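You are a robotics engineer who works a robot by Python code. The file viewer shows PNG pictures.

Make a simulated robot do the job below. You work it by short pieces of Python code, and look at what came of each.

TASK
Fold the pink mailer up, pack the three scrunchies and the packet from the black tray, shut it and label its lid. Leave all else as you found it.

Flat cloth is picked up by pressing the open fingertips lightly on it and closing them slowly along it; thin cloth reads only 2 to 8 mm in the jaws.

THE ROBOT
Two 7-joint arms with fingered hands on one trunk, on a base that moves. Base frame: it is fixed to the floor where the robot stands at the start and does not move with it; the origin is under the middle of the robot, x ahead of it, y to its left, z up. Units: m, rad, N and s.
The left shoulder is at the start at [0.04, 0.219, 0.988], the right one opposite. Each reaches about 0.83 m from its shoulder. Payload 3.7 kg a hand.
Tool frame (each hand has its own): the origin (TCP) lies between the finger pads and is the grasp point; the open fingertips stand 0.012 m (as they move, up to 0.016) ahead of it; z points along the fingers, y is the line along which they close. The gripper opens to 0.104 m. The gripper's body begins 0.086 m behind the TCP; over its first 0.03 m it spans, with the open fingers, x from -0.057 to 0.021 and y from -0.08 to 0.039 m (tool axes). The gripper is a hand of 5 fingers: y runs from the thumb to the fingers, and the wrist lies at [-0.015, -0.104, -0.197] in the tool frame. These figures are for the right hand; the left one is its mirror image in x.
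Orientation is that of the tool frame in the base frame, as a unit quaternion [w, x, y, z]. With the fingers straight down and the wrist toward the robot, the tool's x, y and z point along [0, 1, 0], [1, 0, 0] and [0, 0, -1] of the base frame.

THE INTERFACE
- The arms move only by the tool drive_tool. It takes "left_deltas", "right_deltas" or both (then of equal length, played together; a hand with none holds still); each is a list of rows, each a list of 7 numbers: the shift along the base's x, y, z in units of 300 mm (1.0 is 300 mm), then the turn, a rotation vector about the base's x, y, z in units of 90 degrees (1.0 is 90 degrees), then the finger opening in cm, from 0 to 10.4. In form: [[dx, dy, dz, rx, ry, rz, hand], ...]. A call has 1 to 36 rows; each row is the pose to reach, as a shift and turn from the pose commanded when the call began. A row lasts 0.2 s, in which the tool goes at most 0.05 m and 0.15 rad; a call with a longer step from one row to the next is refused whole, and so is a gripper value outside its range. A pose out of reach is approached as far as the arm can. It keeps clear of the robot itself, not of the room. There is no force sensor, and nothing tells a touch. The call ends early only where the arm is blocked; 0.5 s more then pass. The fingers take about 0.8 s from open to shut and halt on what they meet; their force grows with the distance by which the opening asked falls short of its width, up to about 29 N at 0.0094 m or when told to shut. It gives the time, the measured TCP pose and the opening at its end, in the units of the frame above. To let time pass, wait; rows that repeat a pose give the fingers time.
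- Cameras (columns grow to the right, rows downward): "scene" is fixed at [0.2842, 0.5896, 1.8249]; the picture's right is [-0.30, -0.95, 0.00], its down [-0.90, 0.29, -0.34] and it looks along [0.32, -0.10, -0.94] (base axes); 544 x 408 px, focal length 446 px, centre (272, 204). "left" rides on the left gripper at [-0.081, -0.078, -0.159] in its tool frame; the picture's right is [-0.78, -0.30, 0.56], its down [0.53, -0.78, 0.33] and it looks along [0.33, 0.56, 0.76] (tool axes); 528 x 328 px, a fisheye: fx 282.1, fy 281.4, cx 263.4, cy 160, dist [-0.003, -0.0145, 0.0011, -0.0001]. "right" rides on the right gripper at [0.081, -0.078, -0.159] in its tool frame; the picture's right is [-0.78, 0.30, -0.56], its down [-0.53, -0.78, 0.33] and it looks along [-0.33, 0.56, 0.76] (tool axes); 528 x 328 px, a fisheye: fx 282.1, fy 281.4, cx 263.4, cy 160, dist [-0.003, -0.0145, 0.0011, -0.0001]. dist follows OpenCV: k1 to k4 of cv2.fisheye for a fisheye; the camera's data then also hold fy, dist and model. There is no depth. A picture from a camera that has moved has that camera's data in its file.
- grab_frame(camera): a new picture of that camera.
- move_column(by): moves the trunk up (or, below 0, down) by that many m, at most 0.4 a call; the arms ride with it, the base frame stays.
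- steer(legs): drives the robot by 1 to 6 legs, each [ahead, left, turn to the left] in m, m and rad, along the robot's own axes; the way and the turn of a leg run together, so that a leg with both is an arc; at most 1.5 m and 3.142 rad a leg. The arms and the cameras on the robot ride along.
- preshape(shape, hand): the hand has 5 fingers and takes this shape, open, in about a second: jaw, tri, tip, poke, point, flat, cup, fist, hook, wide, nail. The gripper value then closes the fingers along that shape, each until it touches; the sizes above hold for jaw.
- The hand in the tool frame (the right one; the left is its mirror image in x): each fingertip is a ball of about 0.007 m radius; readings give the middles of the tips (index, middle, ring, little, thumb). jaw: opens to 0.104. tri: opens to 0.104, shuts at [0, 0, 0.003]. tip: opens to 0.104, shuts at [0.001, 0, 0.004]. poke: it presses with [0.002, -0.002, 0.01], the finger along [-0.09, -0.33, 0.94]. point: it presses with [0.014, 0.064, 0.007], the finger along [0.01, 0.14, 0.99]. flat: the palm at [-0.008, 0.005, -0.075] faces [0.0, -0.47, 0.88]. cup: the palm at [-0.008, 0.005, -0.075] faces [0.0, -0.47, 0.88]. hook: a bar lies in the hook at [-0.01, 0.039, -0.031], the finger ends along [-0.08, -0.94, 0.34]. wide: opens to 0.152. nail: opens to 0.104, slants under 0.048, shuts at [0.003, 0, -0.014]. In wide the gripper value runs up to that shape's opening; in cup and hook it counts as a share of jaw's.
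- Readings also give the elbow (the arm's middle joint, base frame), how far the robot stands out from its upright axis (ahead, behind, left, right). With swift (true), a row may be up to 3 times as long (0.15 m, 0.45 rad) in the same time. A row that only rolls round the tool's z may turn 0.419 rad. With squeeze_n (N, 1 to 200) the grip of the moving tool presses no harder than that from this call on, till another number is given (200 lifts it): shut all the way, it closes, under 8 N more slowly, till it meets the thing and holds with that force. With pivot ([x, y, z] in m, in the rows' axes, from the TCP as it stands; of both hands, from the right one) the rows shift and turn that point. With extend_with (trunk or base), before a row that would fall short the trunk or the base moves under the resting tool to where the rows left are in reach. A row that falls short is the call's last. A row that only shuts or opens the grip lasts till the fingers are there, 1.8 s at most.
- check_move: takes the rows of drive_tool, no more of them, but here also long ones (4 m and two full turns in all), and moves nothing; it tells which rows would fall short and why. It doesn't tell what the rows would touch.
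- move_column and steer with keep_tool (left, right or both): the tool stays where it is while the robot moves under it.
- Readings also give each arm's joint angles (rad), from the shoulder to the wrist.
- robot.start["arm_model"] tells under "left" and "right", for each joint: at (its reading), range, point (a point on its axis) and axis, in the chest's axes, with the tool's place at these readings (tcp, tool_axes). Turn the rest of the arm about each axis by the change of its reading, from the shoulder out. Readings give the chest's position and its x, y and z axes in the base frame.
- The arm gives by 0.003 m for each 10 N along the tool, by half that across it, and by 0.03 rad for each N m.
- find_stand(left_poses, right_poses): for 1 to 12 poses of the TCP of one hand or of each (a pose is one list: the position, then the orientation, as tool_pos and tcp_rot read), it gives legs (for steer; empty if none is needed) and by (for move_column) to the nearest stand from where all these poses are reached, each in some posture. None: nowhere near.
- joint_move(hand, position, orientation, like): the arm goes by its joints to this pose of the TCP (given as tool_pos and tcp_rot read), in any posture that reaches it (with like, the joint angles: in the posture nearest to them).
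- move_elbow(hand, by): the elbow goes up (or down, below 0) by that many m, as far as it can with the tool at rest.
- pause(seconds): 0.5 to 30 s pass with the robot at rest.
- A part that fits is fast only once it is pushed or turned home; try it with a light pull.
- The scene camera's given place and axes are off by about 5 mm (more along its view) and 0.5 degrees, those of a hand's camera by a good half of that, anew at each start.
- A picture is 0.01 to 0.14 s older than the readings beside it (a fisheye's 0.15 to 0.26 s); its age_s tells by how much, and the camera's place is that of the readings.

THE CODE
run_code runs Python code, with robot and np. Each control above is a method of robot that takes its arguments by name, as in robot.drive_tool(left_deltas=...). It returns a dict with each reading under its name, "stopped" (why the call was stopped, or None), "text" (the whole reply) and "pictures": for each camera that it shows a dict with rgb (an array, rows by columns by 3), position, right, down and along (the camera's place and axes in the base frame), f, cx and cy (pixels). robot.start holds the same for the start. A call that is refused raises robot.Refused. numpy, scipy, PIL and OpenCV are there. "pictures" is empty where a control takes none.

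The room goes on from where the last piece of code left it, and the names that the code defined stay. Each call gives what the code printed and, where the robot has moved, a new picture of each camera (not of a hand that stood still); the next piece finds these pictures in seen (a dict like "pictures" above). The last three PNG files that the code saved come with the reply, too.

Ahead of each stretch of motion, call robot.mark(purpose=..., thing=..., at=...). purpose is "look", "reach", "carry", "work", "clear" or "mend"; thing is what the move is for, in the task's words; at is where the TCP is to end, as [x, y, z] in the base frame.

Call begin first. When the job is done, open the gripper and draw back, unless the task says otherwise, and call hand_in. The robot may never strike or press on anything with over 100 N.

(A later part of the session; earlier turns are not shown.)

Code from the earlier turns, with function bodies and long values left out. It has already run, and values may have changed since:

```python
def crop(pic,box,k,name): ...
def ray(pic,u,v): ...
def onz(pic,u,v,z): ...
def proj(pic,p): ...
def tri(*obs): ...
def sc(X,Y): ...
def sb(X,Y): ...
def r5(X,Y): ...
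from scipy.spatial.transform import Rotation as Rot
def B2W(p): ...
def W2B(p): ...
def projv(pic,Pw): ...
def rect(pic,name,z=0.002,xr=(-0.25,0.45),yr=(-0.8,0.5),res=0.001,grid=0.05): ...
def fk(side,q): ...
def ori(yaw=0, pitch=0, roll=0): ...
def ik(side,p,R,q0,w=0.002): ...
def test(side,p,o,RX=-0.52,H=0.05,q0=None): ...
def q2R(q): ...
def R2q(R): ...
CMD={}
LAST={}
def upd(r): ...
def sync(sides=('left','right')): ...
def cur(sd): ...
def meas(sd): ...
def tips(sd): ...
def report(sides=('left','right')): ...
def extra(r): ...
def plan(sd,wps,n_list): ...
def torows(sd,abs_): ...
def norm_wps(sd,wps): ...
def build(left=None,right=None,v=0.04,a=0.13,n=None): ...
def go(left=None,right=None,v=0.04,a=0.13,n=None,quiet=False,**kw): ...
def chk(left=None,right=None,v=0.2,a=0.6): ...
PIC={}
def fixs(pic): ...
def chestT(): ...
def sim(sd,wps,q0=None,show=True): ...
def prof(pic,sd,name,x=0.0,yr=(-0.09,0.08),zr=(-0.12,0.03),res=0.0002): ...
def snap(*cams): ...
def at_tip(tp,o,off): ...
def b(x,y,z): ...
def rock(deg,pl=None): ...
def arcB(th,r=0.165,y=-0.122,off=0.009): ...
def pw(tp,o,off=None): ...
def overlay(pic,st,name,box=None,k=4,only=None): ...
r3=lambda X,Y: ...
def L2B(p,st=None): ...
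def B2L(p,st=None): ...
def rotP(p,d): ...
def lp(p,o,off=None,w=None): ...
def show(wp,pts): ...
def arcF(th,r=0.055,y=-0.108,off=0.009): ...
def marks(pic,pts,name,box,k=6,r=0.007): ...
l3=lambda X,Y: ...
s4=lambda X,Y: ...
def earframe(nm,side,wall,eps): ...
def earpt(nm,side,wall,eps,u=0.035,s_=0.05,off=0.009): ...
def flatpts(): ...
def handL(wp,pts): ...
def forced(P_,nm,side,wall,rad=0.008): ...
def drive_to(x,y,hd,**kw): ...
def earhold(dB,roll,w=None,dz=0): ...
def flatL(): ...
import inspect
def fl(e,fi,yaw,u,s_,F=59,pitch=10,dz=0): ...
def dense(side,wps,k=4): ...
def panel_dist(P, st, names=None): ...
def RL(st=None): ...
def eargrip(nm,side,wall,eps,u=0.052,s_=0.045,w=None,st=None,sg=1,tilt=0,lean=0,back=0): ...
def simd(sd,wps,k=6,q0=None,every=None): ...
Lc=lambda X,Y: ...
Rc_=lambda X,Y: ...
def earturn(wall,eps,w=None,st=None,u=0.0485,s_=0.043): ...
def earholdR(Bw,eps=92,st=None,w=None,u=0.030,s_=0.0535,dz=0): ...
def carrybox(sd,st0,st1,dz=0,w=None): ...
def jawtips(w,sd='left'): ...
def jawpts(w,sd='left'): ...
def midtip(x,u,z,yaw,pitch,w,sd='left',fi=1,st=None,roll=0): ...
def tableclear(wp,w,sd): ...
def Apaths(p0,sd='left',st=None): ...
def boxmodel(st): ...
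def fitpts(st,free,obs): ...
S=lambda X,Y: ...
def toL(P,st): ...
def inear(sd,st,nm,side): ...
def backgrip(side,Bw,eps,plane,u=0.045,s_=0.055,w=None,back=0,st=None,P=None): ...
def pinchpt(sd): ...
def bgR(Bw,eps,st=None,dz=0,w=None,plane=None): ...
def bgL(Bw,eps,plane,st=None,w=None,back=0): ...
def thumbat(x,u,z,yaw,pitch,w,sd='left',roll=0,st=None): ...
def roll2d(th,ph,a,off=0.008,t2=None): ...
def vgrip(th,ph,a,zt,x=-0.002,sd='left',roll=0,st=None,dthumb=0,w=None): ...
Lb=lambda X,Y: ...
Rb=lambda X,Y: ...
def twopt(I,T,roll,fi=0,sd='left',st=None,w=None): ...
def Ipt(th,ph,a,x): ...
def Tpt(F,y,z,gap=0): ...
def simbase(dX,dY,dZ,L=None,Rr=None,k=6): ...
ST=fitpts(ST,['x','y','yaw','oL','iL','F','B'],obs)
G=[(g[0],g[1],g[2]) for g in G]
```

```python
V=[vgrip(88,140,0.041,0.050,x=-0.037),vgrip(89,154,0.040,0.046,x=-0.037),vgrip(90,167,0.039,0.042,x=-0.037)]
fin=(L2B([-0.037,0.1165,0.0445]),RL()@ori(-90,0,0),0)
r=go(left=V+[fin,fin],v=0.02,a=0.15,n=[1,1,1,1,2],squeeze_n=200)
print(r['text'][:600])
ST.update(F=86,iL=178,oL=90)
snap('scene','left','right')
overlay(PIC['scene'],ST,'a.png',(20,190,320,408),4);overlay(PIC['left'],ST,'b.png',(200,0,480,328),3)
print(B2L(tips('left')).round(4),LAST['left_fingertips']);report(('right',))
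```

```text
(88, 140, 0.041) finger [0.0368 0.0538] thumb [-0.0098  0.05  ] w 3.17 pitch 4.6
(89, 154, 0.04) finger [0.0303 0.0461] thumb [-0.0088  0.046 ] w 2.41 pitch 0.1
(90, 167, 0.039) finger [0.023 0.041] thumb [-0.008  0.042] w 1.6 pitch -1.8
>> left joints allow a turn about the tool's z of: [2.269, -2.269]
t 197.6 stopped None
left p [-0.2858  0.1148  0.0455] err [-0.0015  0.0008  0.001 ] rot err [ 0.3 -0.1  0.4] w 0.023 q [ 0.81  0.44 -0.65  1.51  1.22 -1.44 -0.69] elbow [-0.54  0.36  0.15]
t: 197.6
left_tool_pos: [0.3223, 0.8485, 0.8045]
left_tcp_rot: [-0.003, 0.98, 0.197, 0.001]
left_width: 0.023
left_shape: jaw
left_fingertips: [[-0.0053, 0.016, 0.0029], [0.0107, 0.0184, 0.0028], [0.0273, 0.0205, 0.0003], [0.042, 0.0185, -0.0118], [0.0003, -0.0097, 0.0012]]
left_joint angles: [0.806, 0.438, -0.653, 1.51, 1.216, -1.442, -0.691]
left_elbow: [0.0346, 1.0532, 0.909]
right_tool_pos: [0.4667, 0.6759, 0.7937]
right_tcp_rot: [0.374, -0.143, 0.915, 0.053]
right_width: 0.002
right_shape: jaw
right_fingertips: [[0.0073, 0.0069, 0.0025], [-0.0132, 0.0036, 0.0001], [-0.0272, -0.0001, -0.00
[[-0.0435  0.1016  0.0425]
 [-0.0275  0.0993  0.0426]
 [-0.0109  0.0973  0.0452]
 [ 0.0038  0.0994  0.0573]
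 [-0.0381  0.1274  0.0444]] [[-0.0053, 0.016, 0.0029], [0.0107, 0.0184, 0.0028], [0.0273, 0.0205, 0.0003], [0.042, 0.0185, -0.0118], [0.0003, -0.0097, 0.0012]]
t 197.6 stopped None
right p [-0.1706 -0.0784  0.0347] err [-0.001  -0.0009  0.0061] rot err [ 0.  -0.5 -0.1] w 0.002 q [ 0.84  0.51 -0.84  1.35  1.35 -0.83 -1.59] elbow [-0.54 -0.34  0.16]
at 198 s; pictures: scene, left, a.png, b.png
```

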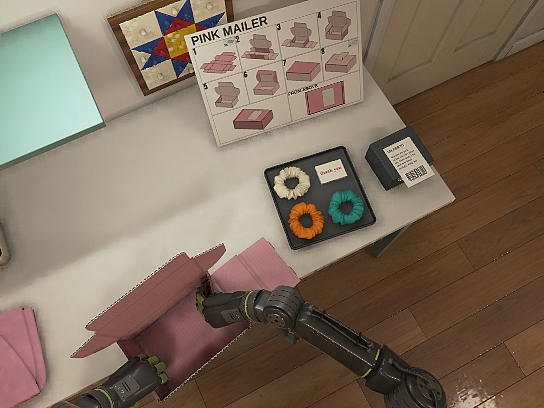

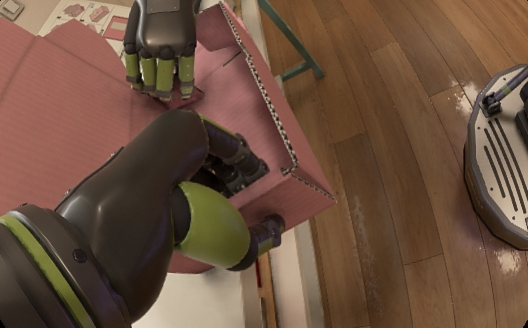

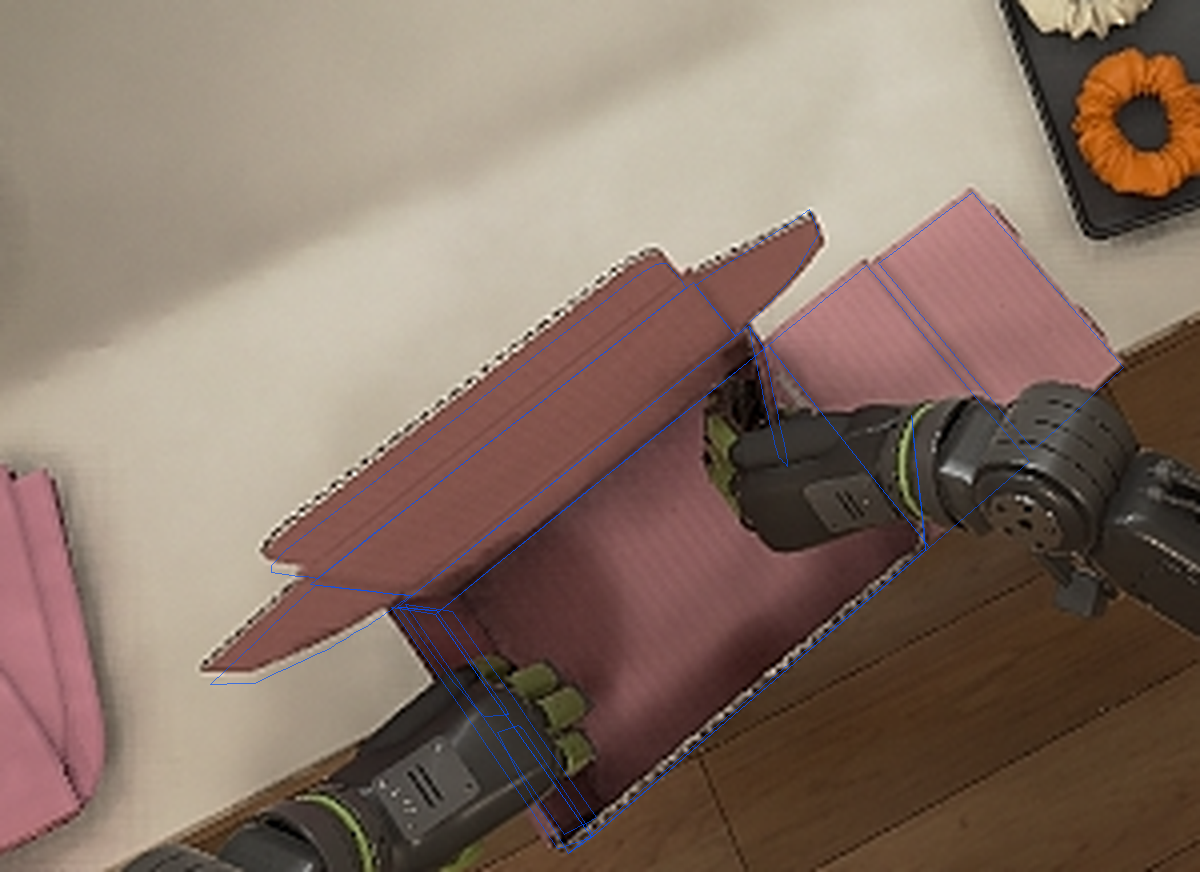

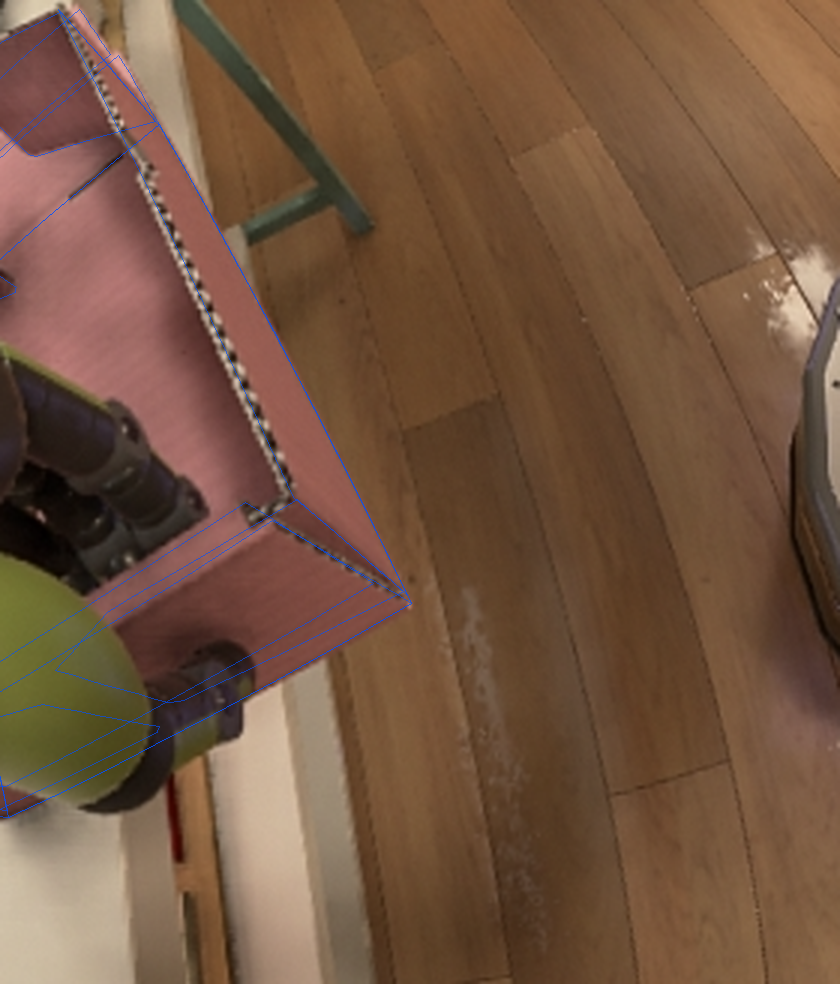

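```python
print(r['text'][600:])
crop(PIC['scene'],(100,325,190,408),10,'a.png');crop(PIC['right'],(200,0,528,200),3,'c.png');crop(PIC['left'],(190,110,350,270),6,'b.png')
```

```text
13], [-0.0427, 0.0075, -0.0133], [0.0043, -0.0051, 0.0024]]
right_joint angles: [0.845, 0.51, -0.845, 1.347, 1.351, -0.827, -1.592]
right_elbow: [0.145, 0.3577, 0.9218]
left joints allow a turn about the tool's z of: [2.269, -2.269]
trunk travel left (down, up): [-0.341, 0.131]
robot x, y, heading: [-0.17, 0.6724, 0.159]
stands out: [0.659, 0.379, 0.421, 0.44]
chest position: [-0.1686, 0.6737, 1.1026]
chest axes: [[0.9876, 0.1568, -0.001], [-0.1568, 0.9876, -0.0004], [0.001, 0.0005, 1.0]]
at 198 s; pictures: a.png, c.png, b.png
```

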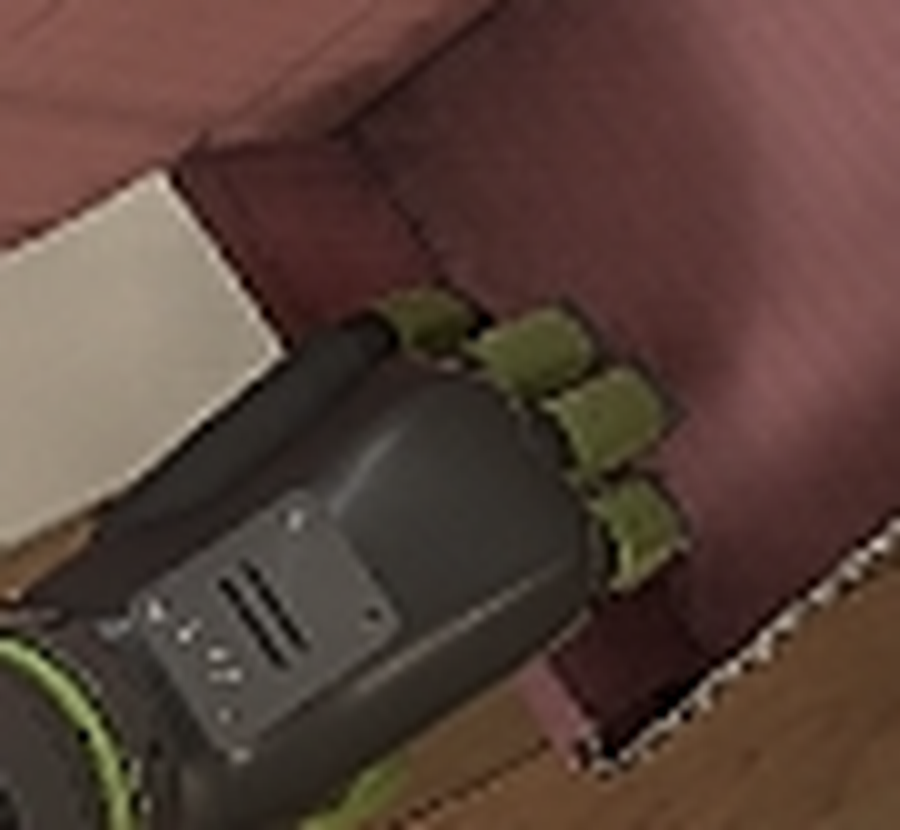

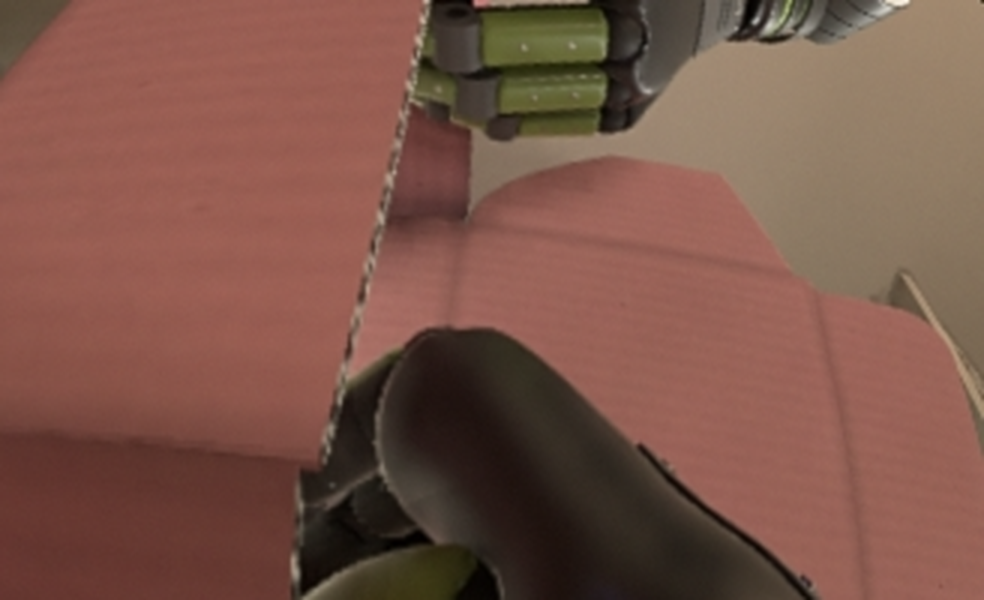

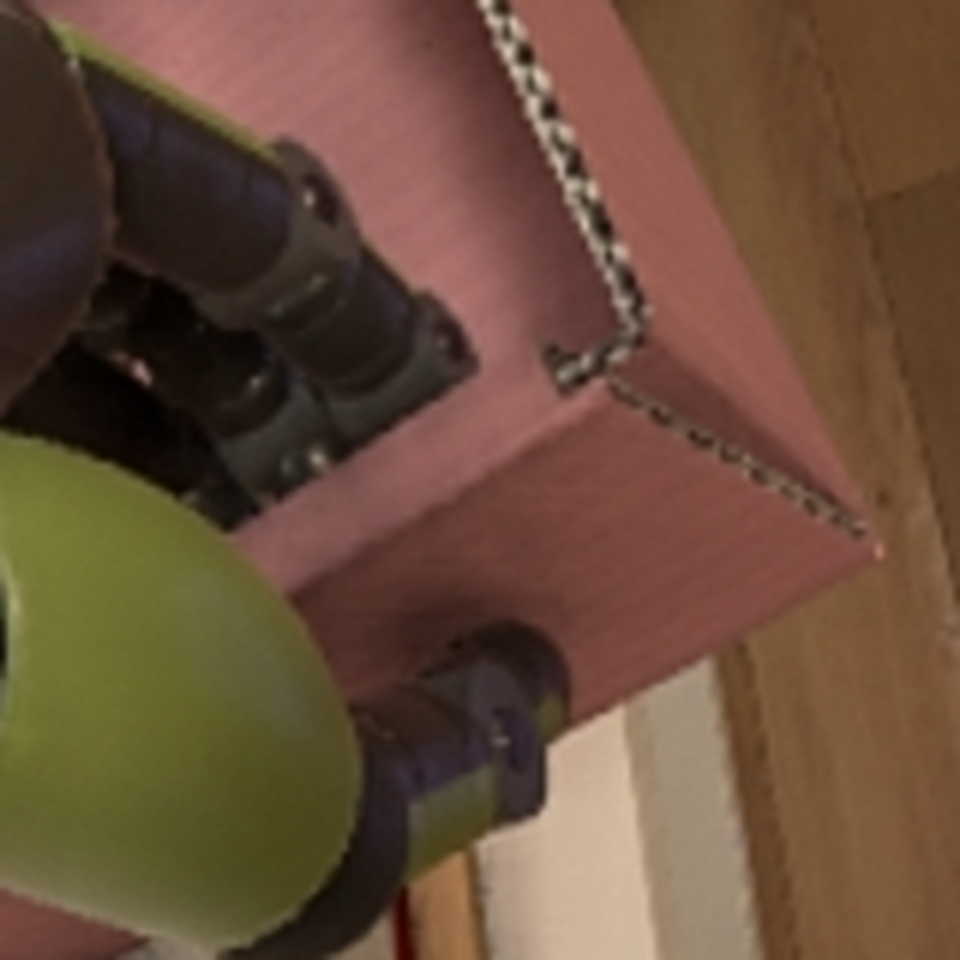

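```python
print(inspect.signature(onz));print(B2L(W2B(onz(PIC['scene'],134.5,340,0.759+0.003))))
def pivot_hand(sd,P_tool,dR_local,dp_local=(0,0,0),w=None):
    p,R,_=cur(sd);Rn=RL()@dR_local@RL().T@R
    return (p+R@P_tool-Rn@P_tool+RL()@np.array(dp_local),Rn,w)
th=np.array(LAST['left_fingertips'][4])
w1=pivot_hand('left',th,Rot.from_euler('x',-9,degrees=True).as_matrix(),(0,0.001,0))
print(B2L(w1[0]+np.array(LAST['left_fingertips'])@w1[1].T).round(4))
r=go(left=[w1,None],a=0.06,n=[3,1])
print(B2L(tips('left')).round(4),LAST['left_fingertips'])
```

```text
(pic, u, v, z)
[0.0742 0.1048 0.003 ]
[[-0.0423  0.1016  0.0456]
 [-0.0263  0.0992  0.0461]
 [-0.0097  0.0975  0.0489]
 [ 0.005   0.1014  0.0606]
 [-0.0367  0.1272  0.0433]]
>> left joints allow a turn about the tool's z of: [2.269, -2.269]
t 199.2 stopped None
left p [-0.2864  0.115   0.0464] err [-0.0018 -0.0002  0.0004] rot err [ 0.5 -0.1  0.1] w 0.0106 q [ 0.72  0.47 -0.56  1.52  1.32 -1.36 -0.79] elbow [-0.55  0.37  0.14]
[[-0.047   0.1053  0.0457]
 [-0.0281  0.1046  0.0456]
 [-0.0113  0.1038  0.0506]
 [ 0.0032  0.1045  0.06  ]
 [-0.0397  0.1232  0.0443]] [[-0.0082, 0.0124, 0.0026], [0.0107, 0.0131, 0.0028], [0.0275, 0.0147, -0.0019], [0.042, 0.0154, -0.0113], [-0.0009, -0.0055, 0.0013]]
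at 199 s; pictures: scene, left
```

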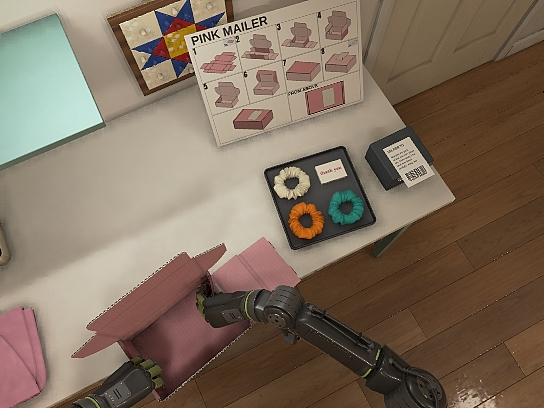

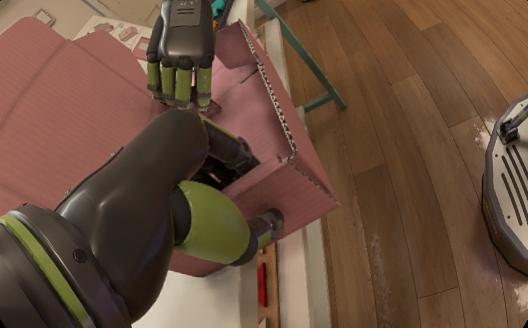

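```python
print([l for l in r['text'].split('\n') if not l.startswith(('left_','right_'))])
th=np.array(LAST['left_fingertips'][4])
w2=pivot_hand('left',th,Rot.from_euler('x',15,degrees=True).as_matrix(),(0,0.0015,-0.001))
r=go(left=[w2,None],a=0.07,n=[4,1])
print([l for l in r['text'].split('\n') if not l.startswith(('left_','right_'))])
print(B2L(tips('left')).round(4),LAST['left_fingertips'])
snap('scene','left');crop(PIC['scene'],(100,325,190,408),10,'a.png');crop(PIC['left'],(190,110,350,270),6,'b.png')
print(B2L(W2B(onz(PIC['scene'],134.5,340,0.759+0.003))))
```

```text
['t: 199.2', "left joints allow a turn about the tool's z of: [2.269, -2.269]", 'trunk travel left (down, up): [-0.341, 0.131]', 'robot x, y, heading: [-0.17, 0.6723, 0.159]', 'stands out: [0.659, 0.379, 0.43, 0.44]', 'chest position: [-0.1687, 0.6737, 1.1027]', 'chest axes: [[0.9877, 0.1564, -0.0009], [-0.1564, 0.9877, -0.0004], [0.0008, 0.0006, 1.0]]']
>> left joints allow a turn about the tool's z of: [1.745, -1.92]
t 200.3 stopped None
left p [-0.2869  0.1139  0.0464] err [-0.002  -0.0025  0.0028] rot err [-0.4 -0.4  0. ] w 0.0103 q [ 0.86  0.42 -0.7   1.49  1.17 -1.5  -0.65] elbow [-0.53  0.36  0.16]
['t: 200.3', "left joints allow a turn about the tool's z of: [1.745, -1.92]", 'trunk travel left (down, up): [-0.341, 0.131]', 'robot x, y, heading: [-0.17, 0.6724, 0.159]', 'stands out: [0.659, 0.379, 0.414, 0.44]', 'chest position: [-0.1685, 0.6737, 1.1031]', 'chest axes: [[0.9877, 0.1565, -0.0007], [-0.1565, 0.9877, 0.0002], [0.0008, -0.0001, 1.0]]']
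[[-0.0478  0.1065  0.0418]
 [-0.0294  0.1052  0.0432]
 [-0.0127  0.1046  0.0458]
 [ 0.0021  0.1038  0.0586]
 [-0.0418  0.1237  0.0461]] [[-0.0083, 0.0109, 0.0035], [0.0101, 0.0121, 0.0021], [0.0268, 0.0124, -0.0005], [0.0417, 0.012, -0.0132], [-0.0023, -0.0067, 0.0009]]
[0.0742 0.1048 0.003 ]
at 200 s; pictures: scene, left, a.png, b.png
```

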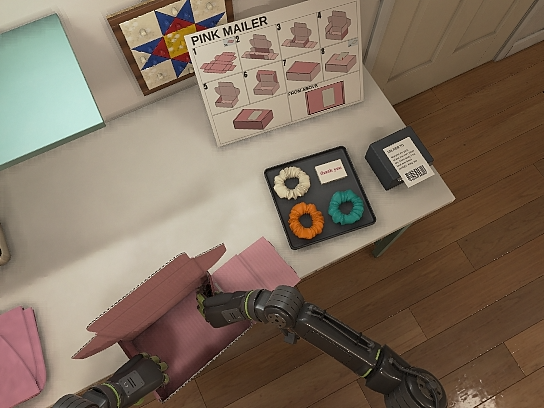

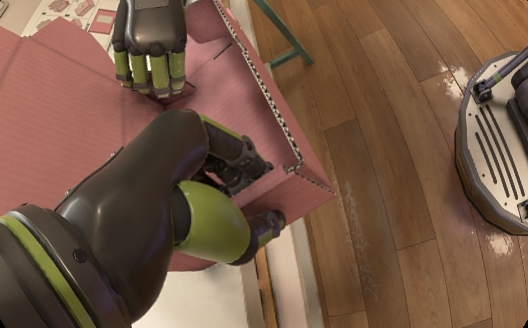

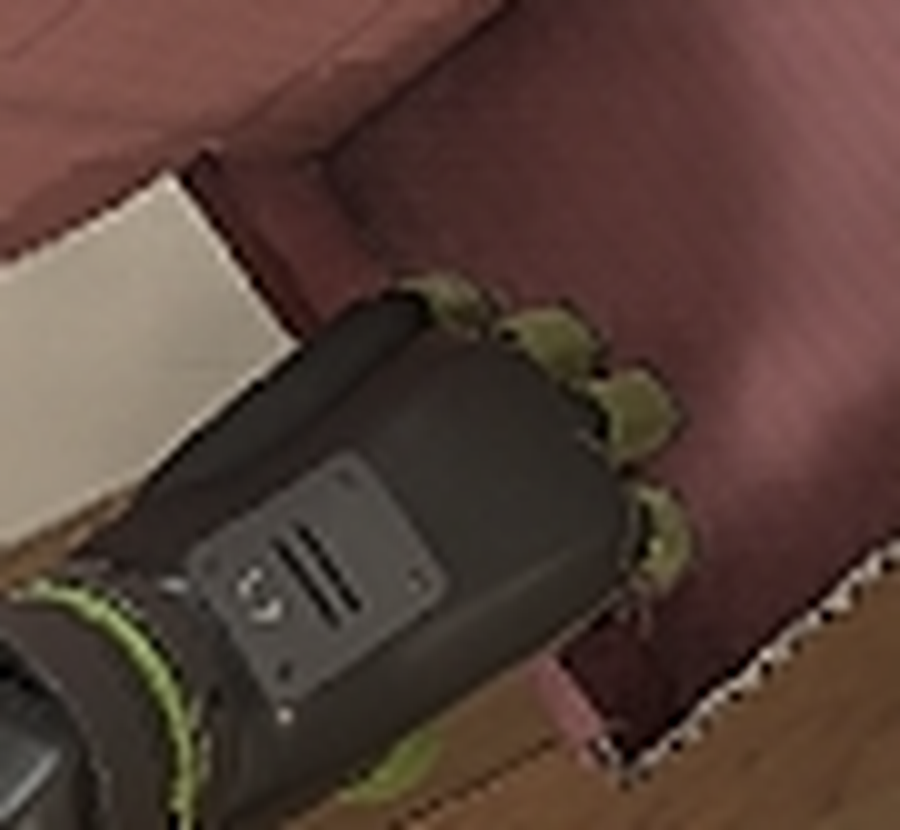

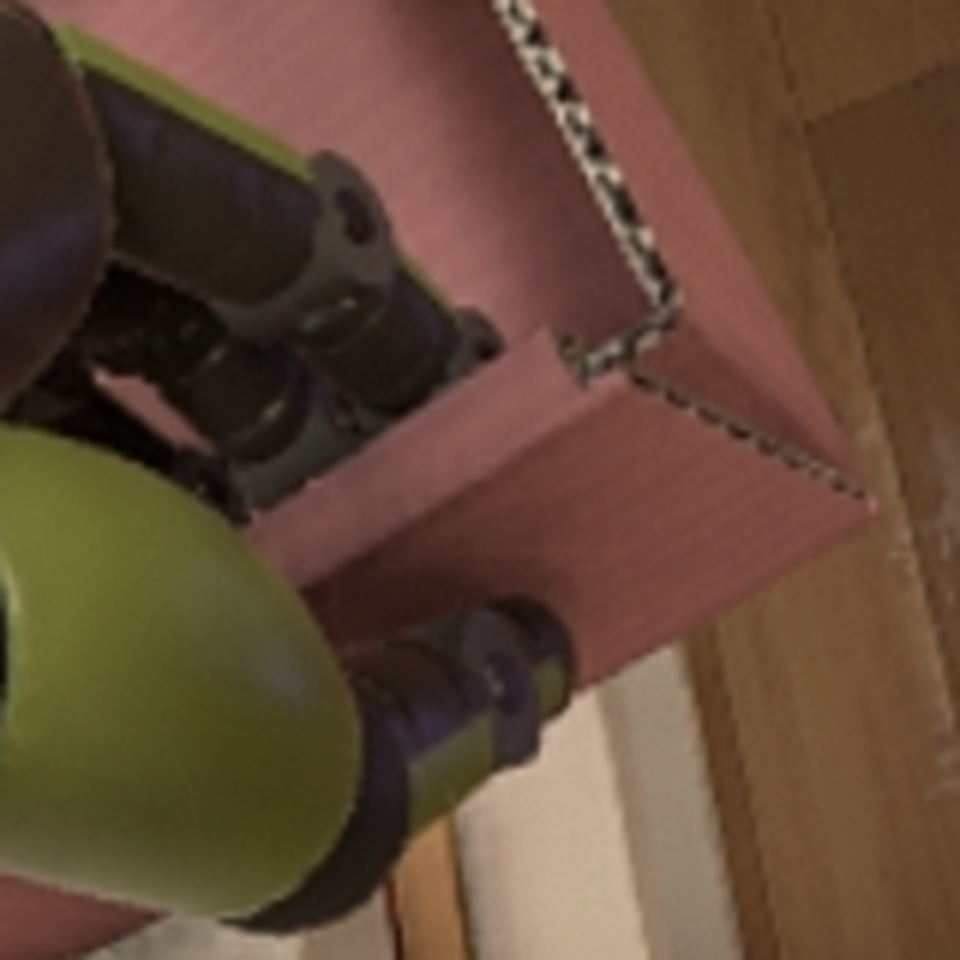

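```python
print(B2L(W2B(onz(PIC['scene'],131.5,341.5,0.759+0.003))))
w3=(L2B([-0.040,0.1135,0.047]),RL()@ori(-90,0,0),2.6)
r=go(left=[(None,None,2.6),w3],a=0.08)
print([l for l in r['text'].split('\n') if not l.startswith(('left_','right_'))][:3])
print(B2L(tips('left')).round(4))
snap('scene','left');crop(PIC['scene'],(100,325,190,408),10,'a.png');crop(PIC['left'],(190,110,350,270),6,'b.png')
```

```text
[0.0758 0.1119 0.003 ]
>> left joints allow a turn about the tool's z of: [2.269, -2.269]
t 202.1 stopped None
left p [-0.2888  0.1096  0.0459] err [-0.0023 -0.0009 -0.0011] rot err [ 0.2 -0.1  0. ] w 0.0268 q [ 0.81  0.43 -0.66  1.52  1.22 -1.44 -0.68] elbow [-0.53  0.36  0.15]
['t: 202.1', "left joints allow a turn about the tool's z of: [2.269, -2.269]", 'trunk travel left (down, up): [-0.341, 0.131]']
[[-0.0485  0.0923  0.0418]
 [-0.0316  0.0923  0.0421]
 [-0.0147  0.0928  0.0464]
 [-0.0007  0.0914  0.0571]
 [-0.0416  0.1347  0.0427]]
at 202 s; pictures: scene, left, a.png, b.png
```

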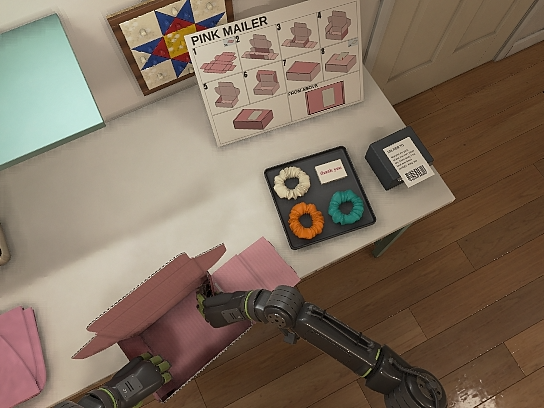

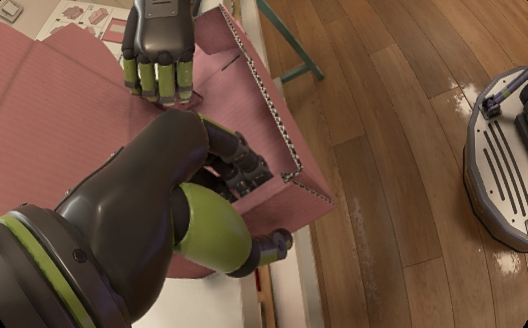

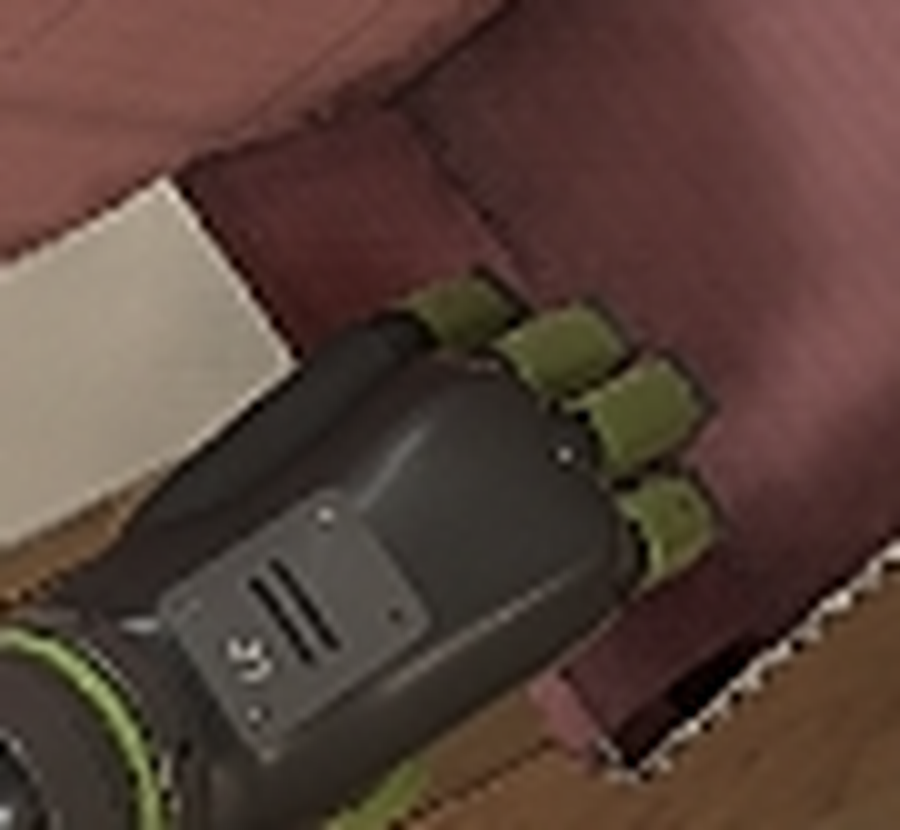

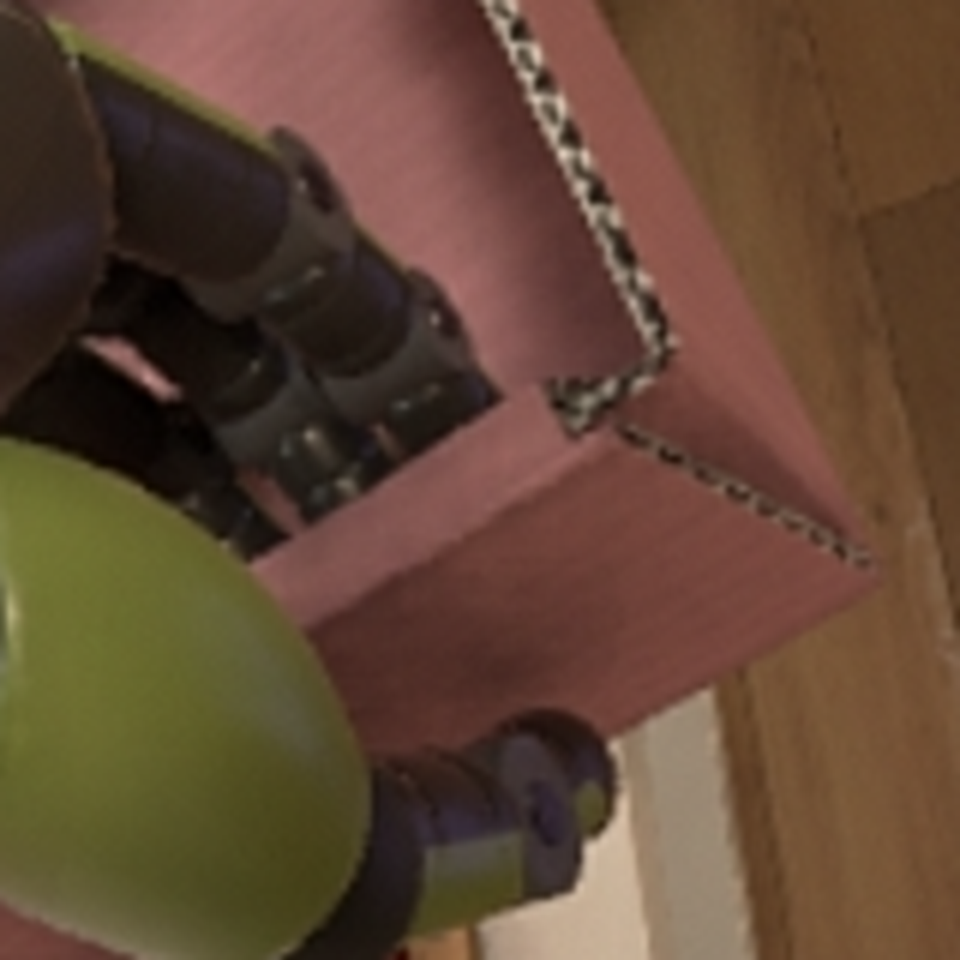

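```python
d1=(L2B([-0.028,0.1135,0.024]),RL()@ori(-90,3,0),2.6)
d2=(L2B([-0.028,0.118,0.0245]),RL()@ori(-90,7,0),0)
robot.mark(purpose='mend',thing='left inner wall of the pink mailer',at=list(map(float,B2W(d2[0]))))
r=go(left=[d1,d2,None],v=0.012,a=0.08,n=[2,2,3])
print([l for l in r['text'].split('\n') if not l.startswith(('left_','right_'))][:3])
print(B2L(tips('left')).round(4),LAST['left_fingertips'])
snap('scene','left');crop(PIC['scene'],(100,325,190,408),10,'a.png');crop(PIC['left'],(190,70,390,270),5,'b.png')
```

```text
>> left joints allow a turn about the tool's z of: [2.094, -2.443]
t 204.1 stopped None
left p [-0.2757  0.1196  0.0228] err [ 0.0002  0.0021 -0.0017] rot err [0.3 0.1 0.1] w 0.0146 q [ 0.73  0.45 -0.59  1.44  1.3  -1.34 -0.84] elbow [-0.55  0.36  0.14]
['t: 204.1', "left joints allow a turn about the tool's z of: [2.094, -2.443]", 'trunk travel left (down, up): [-0.341, 0.131]']
[[-0.0317  0.1041  0.0225]
 [-0.0164  0.1042  0.0216]
 [ 0.0004  0.1032  0.0251]
 [ 0.0144  0.1043  0.0374]
 [-0.0276  0.1241  0.0219]] [[-0.0044, 0.0157, 0.0021], [0.0109, 0.0155, 0.003], [0.0277, 0.0169, -0.0004], [0.0417, 0.0173, -0.0127], [-0.0003, -0.0042, 0.0004]]
at 204 s; pictures: scene, left, a.png, b.png
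```

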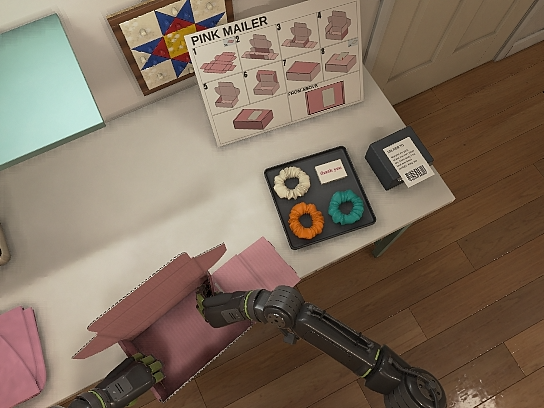

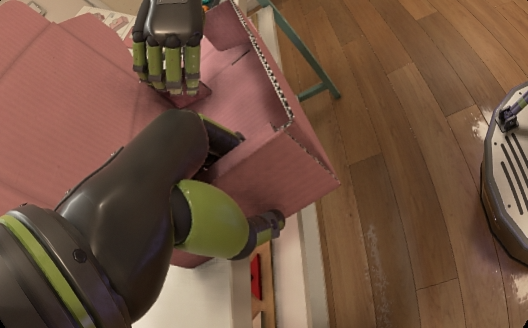

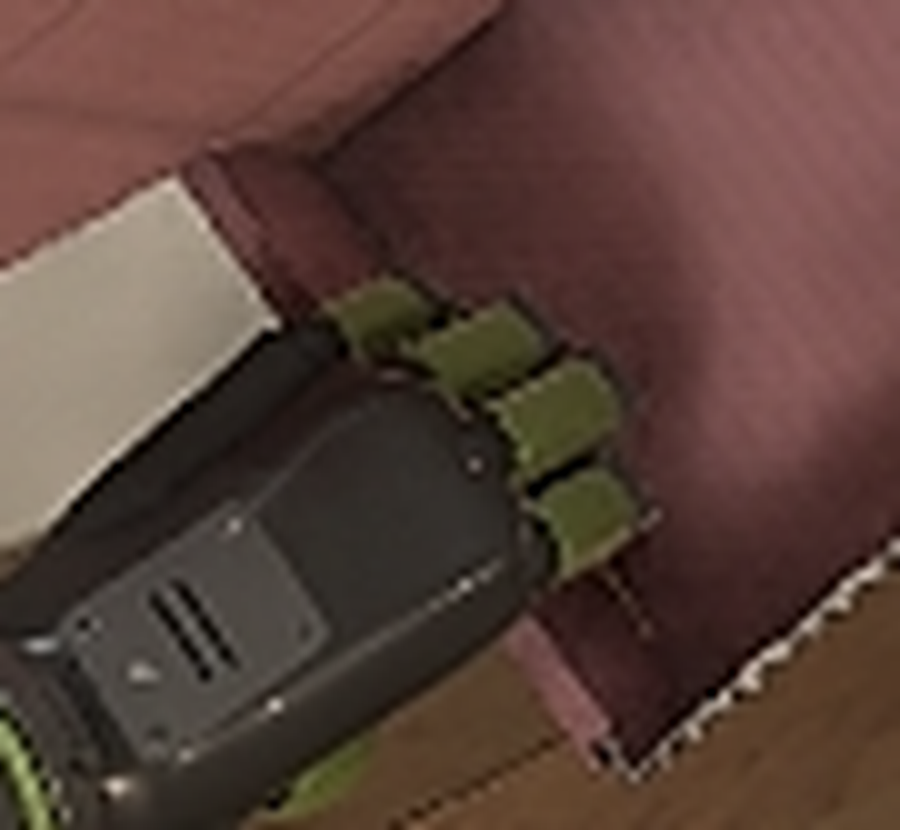

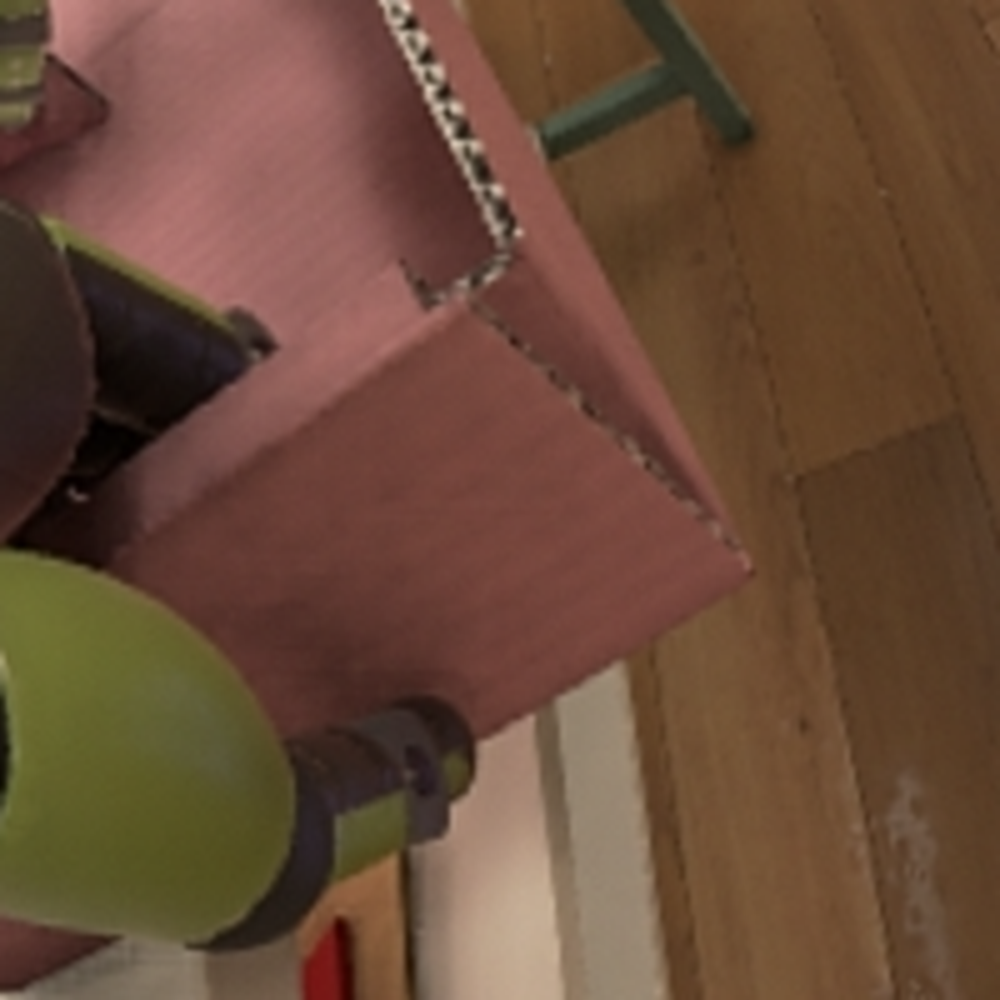

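```python
old=PIC['right'];snap('right')
crop(old,(320,30,390,110),12,'a.png');crop(PIC['right'],(320,30,390,110),12,'b.png')
S3=dict(ST,oL=90,iL=180,F=85)
overlay(PIC['left'],S3,'c.png',(230,90,350,210),8,only=['iL','oL','F','eFL','base'])
```

```text
at 204 s; pictures: a.png, b.png, c.png
```

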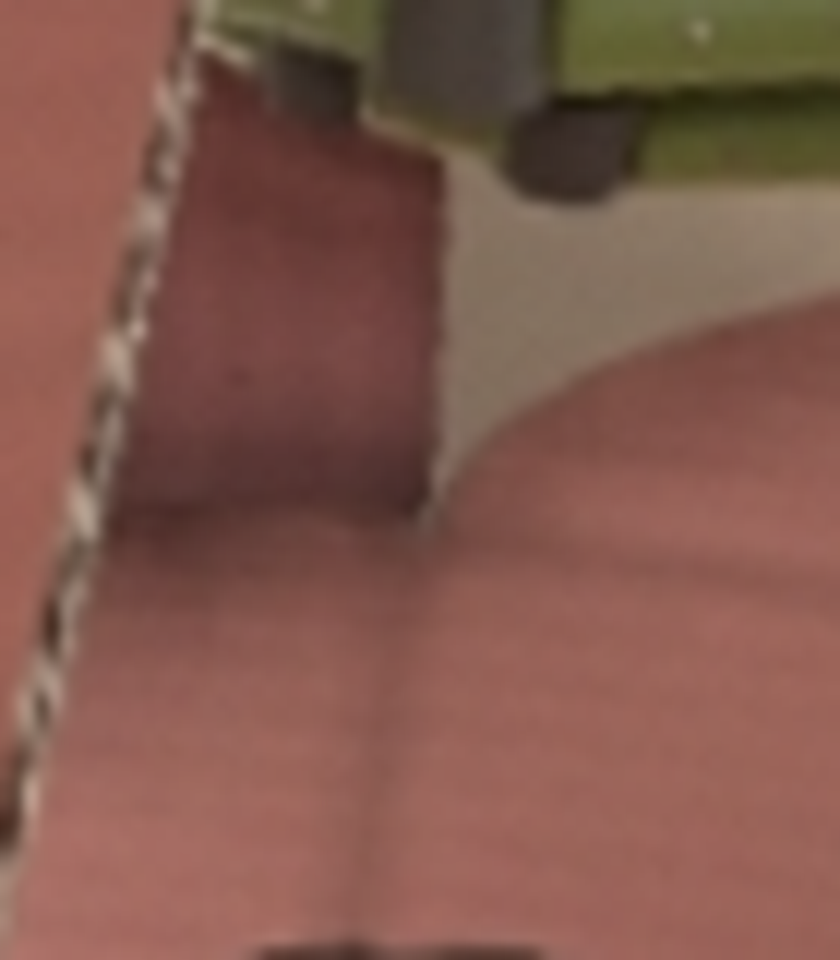

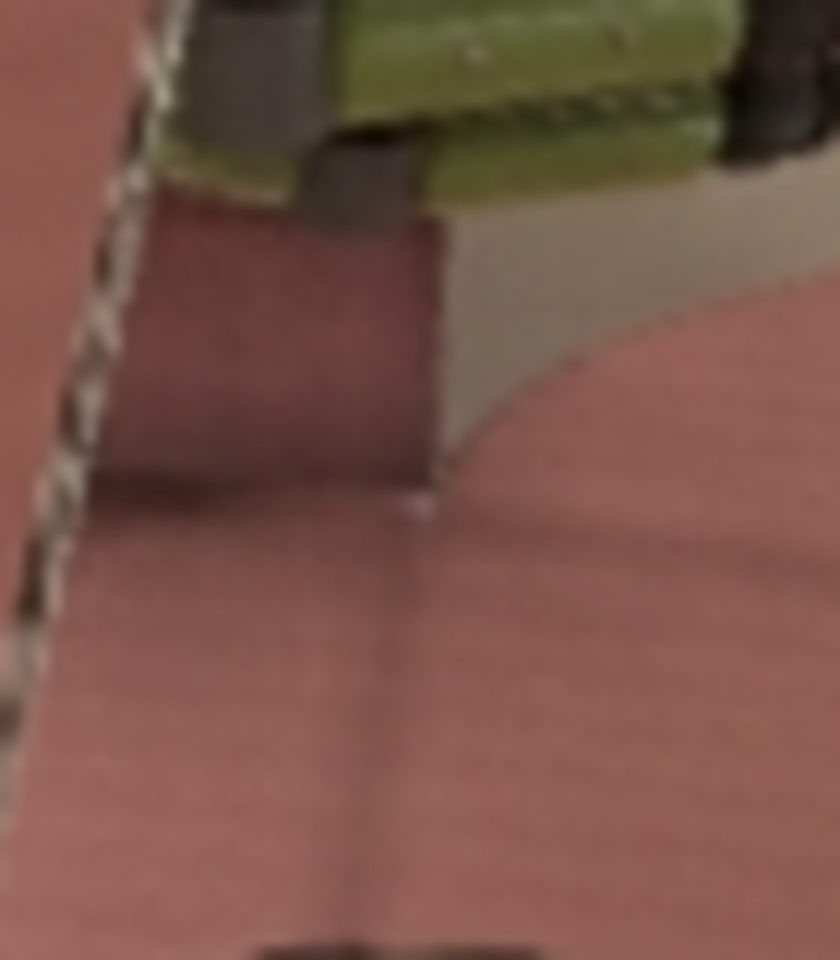

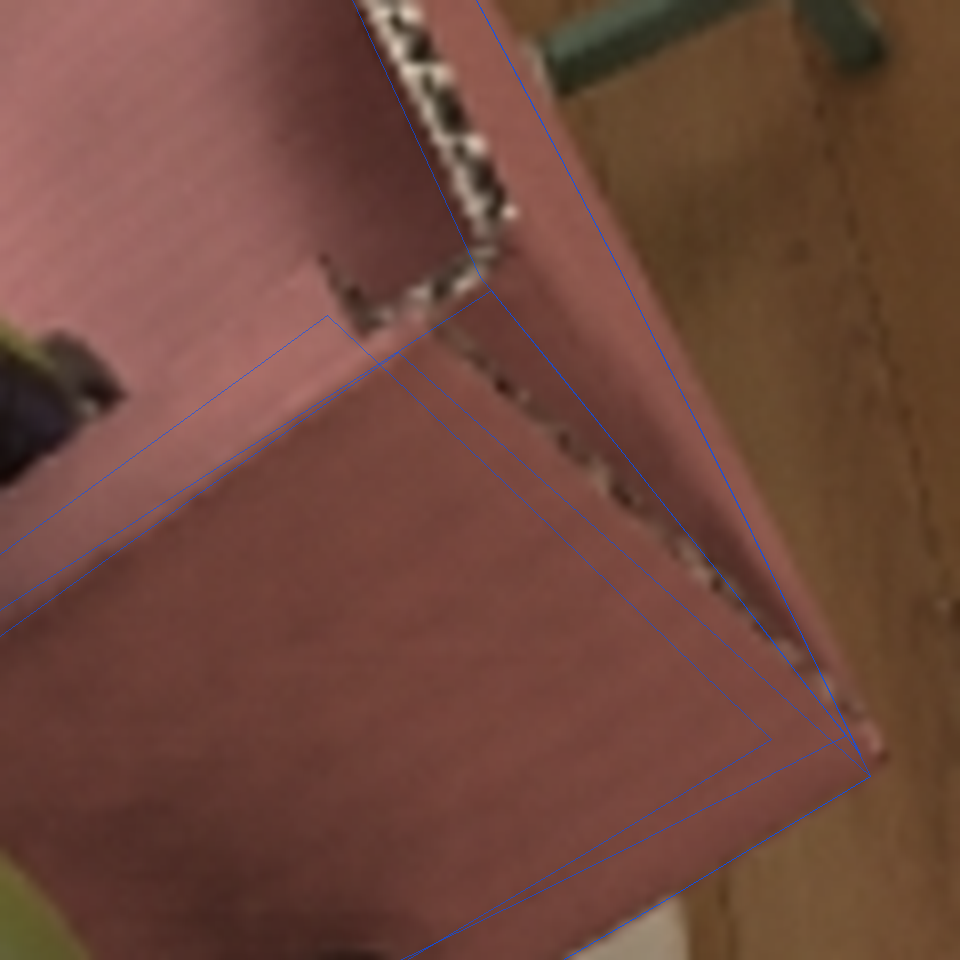

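```python
snap('scene','left','right')
print(ST)
print(CMD)
report()
crop(PIC['scene'],(20,190,320,408),4,'a.png')
crop(PIC['left'],(0,0,528,328),2,'b.png')
crop(PIC['right'],(0,0,528,328),2,'c.png')
```

```text
{'x': -0.2216, 'y': 0.0091, 'yaw': 13.2543, 'B': 91.3, 'lid': 0, 'dR': 0, 'F': 86, 'eFR': 57, 'eBR': 116, 'eBL': 90, 'eFL': 92, 'oL': 90, 'iL': 178, 'rx': 0, 'z': 0, 'ry': 0, 'oR': 0}
{'left': [array([0.3317, 0.8527, 0.7835]), array([[ 0.9248,  0.3775,  0.0464],
       [ 0.3803, -0.918 , -0.1127],
       [ 0.    ,  0.1219, -0.9925]]), 0.0], 'right': [array([0.4675, 0.677 , 0.7876]), array([[-0.6846, -0.3032,  0.6629],
       [-0.2247,  0.9529,  0.2038],
       [-0.6935, -0.0095, -0.7204]]), 0.0]}
t 204.1 stopped None
left p [-0.2757  0.1196  0.0228] err [ 0.0002  0.0021 -0.0017] rot err [0.3 0.1 0.1] w 0.0146 q [ 0.73  0.45 -0.59  1.44  1.3  -1.34 -0.84] elbow [-0.55  0.36  0.14]
right p [-0.1701 -0.0789  0.0343] err [-0.0006 -0.0014  0.0057] rot err [ 0.1 -0.6 -0.2] w 0.0022 q [ 0.85  0.51 -0.84  1.35  1.35 -0.83 -1.59] elbow [-0.54 -0.34  0.17]
at 204 s; pictures: a.png, b.png, c.png
```

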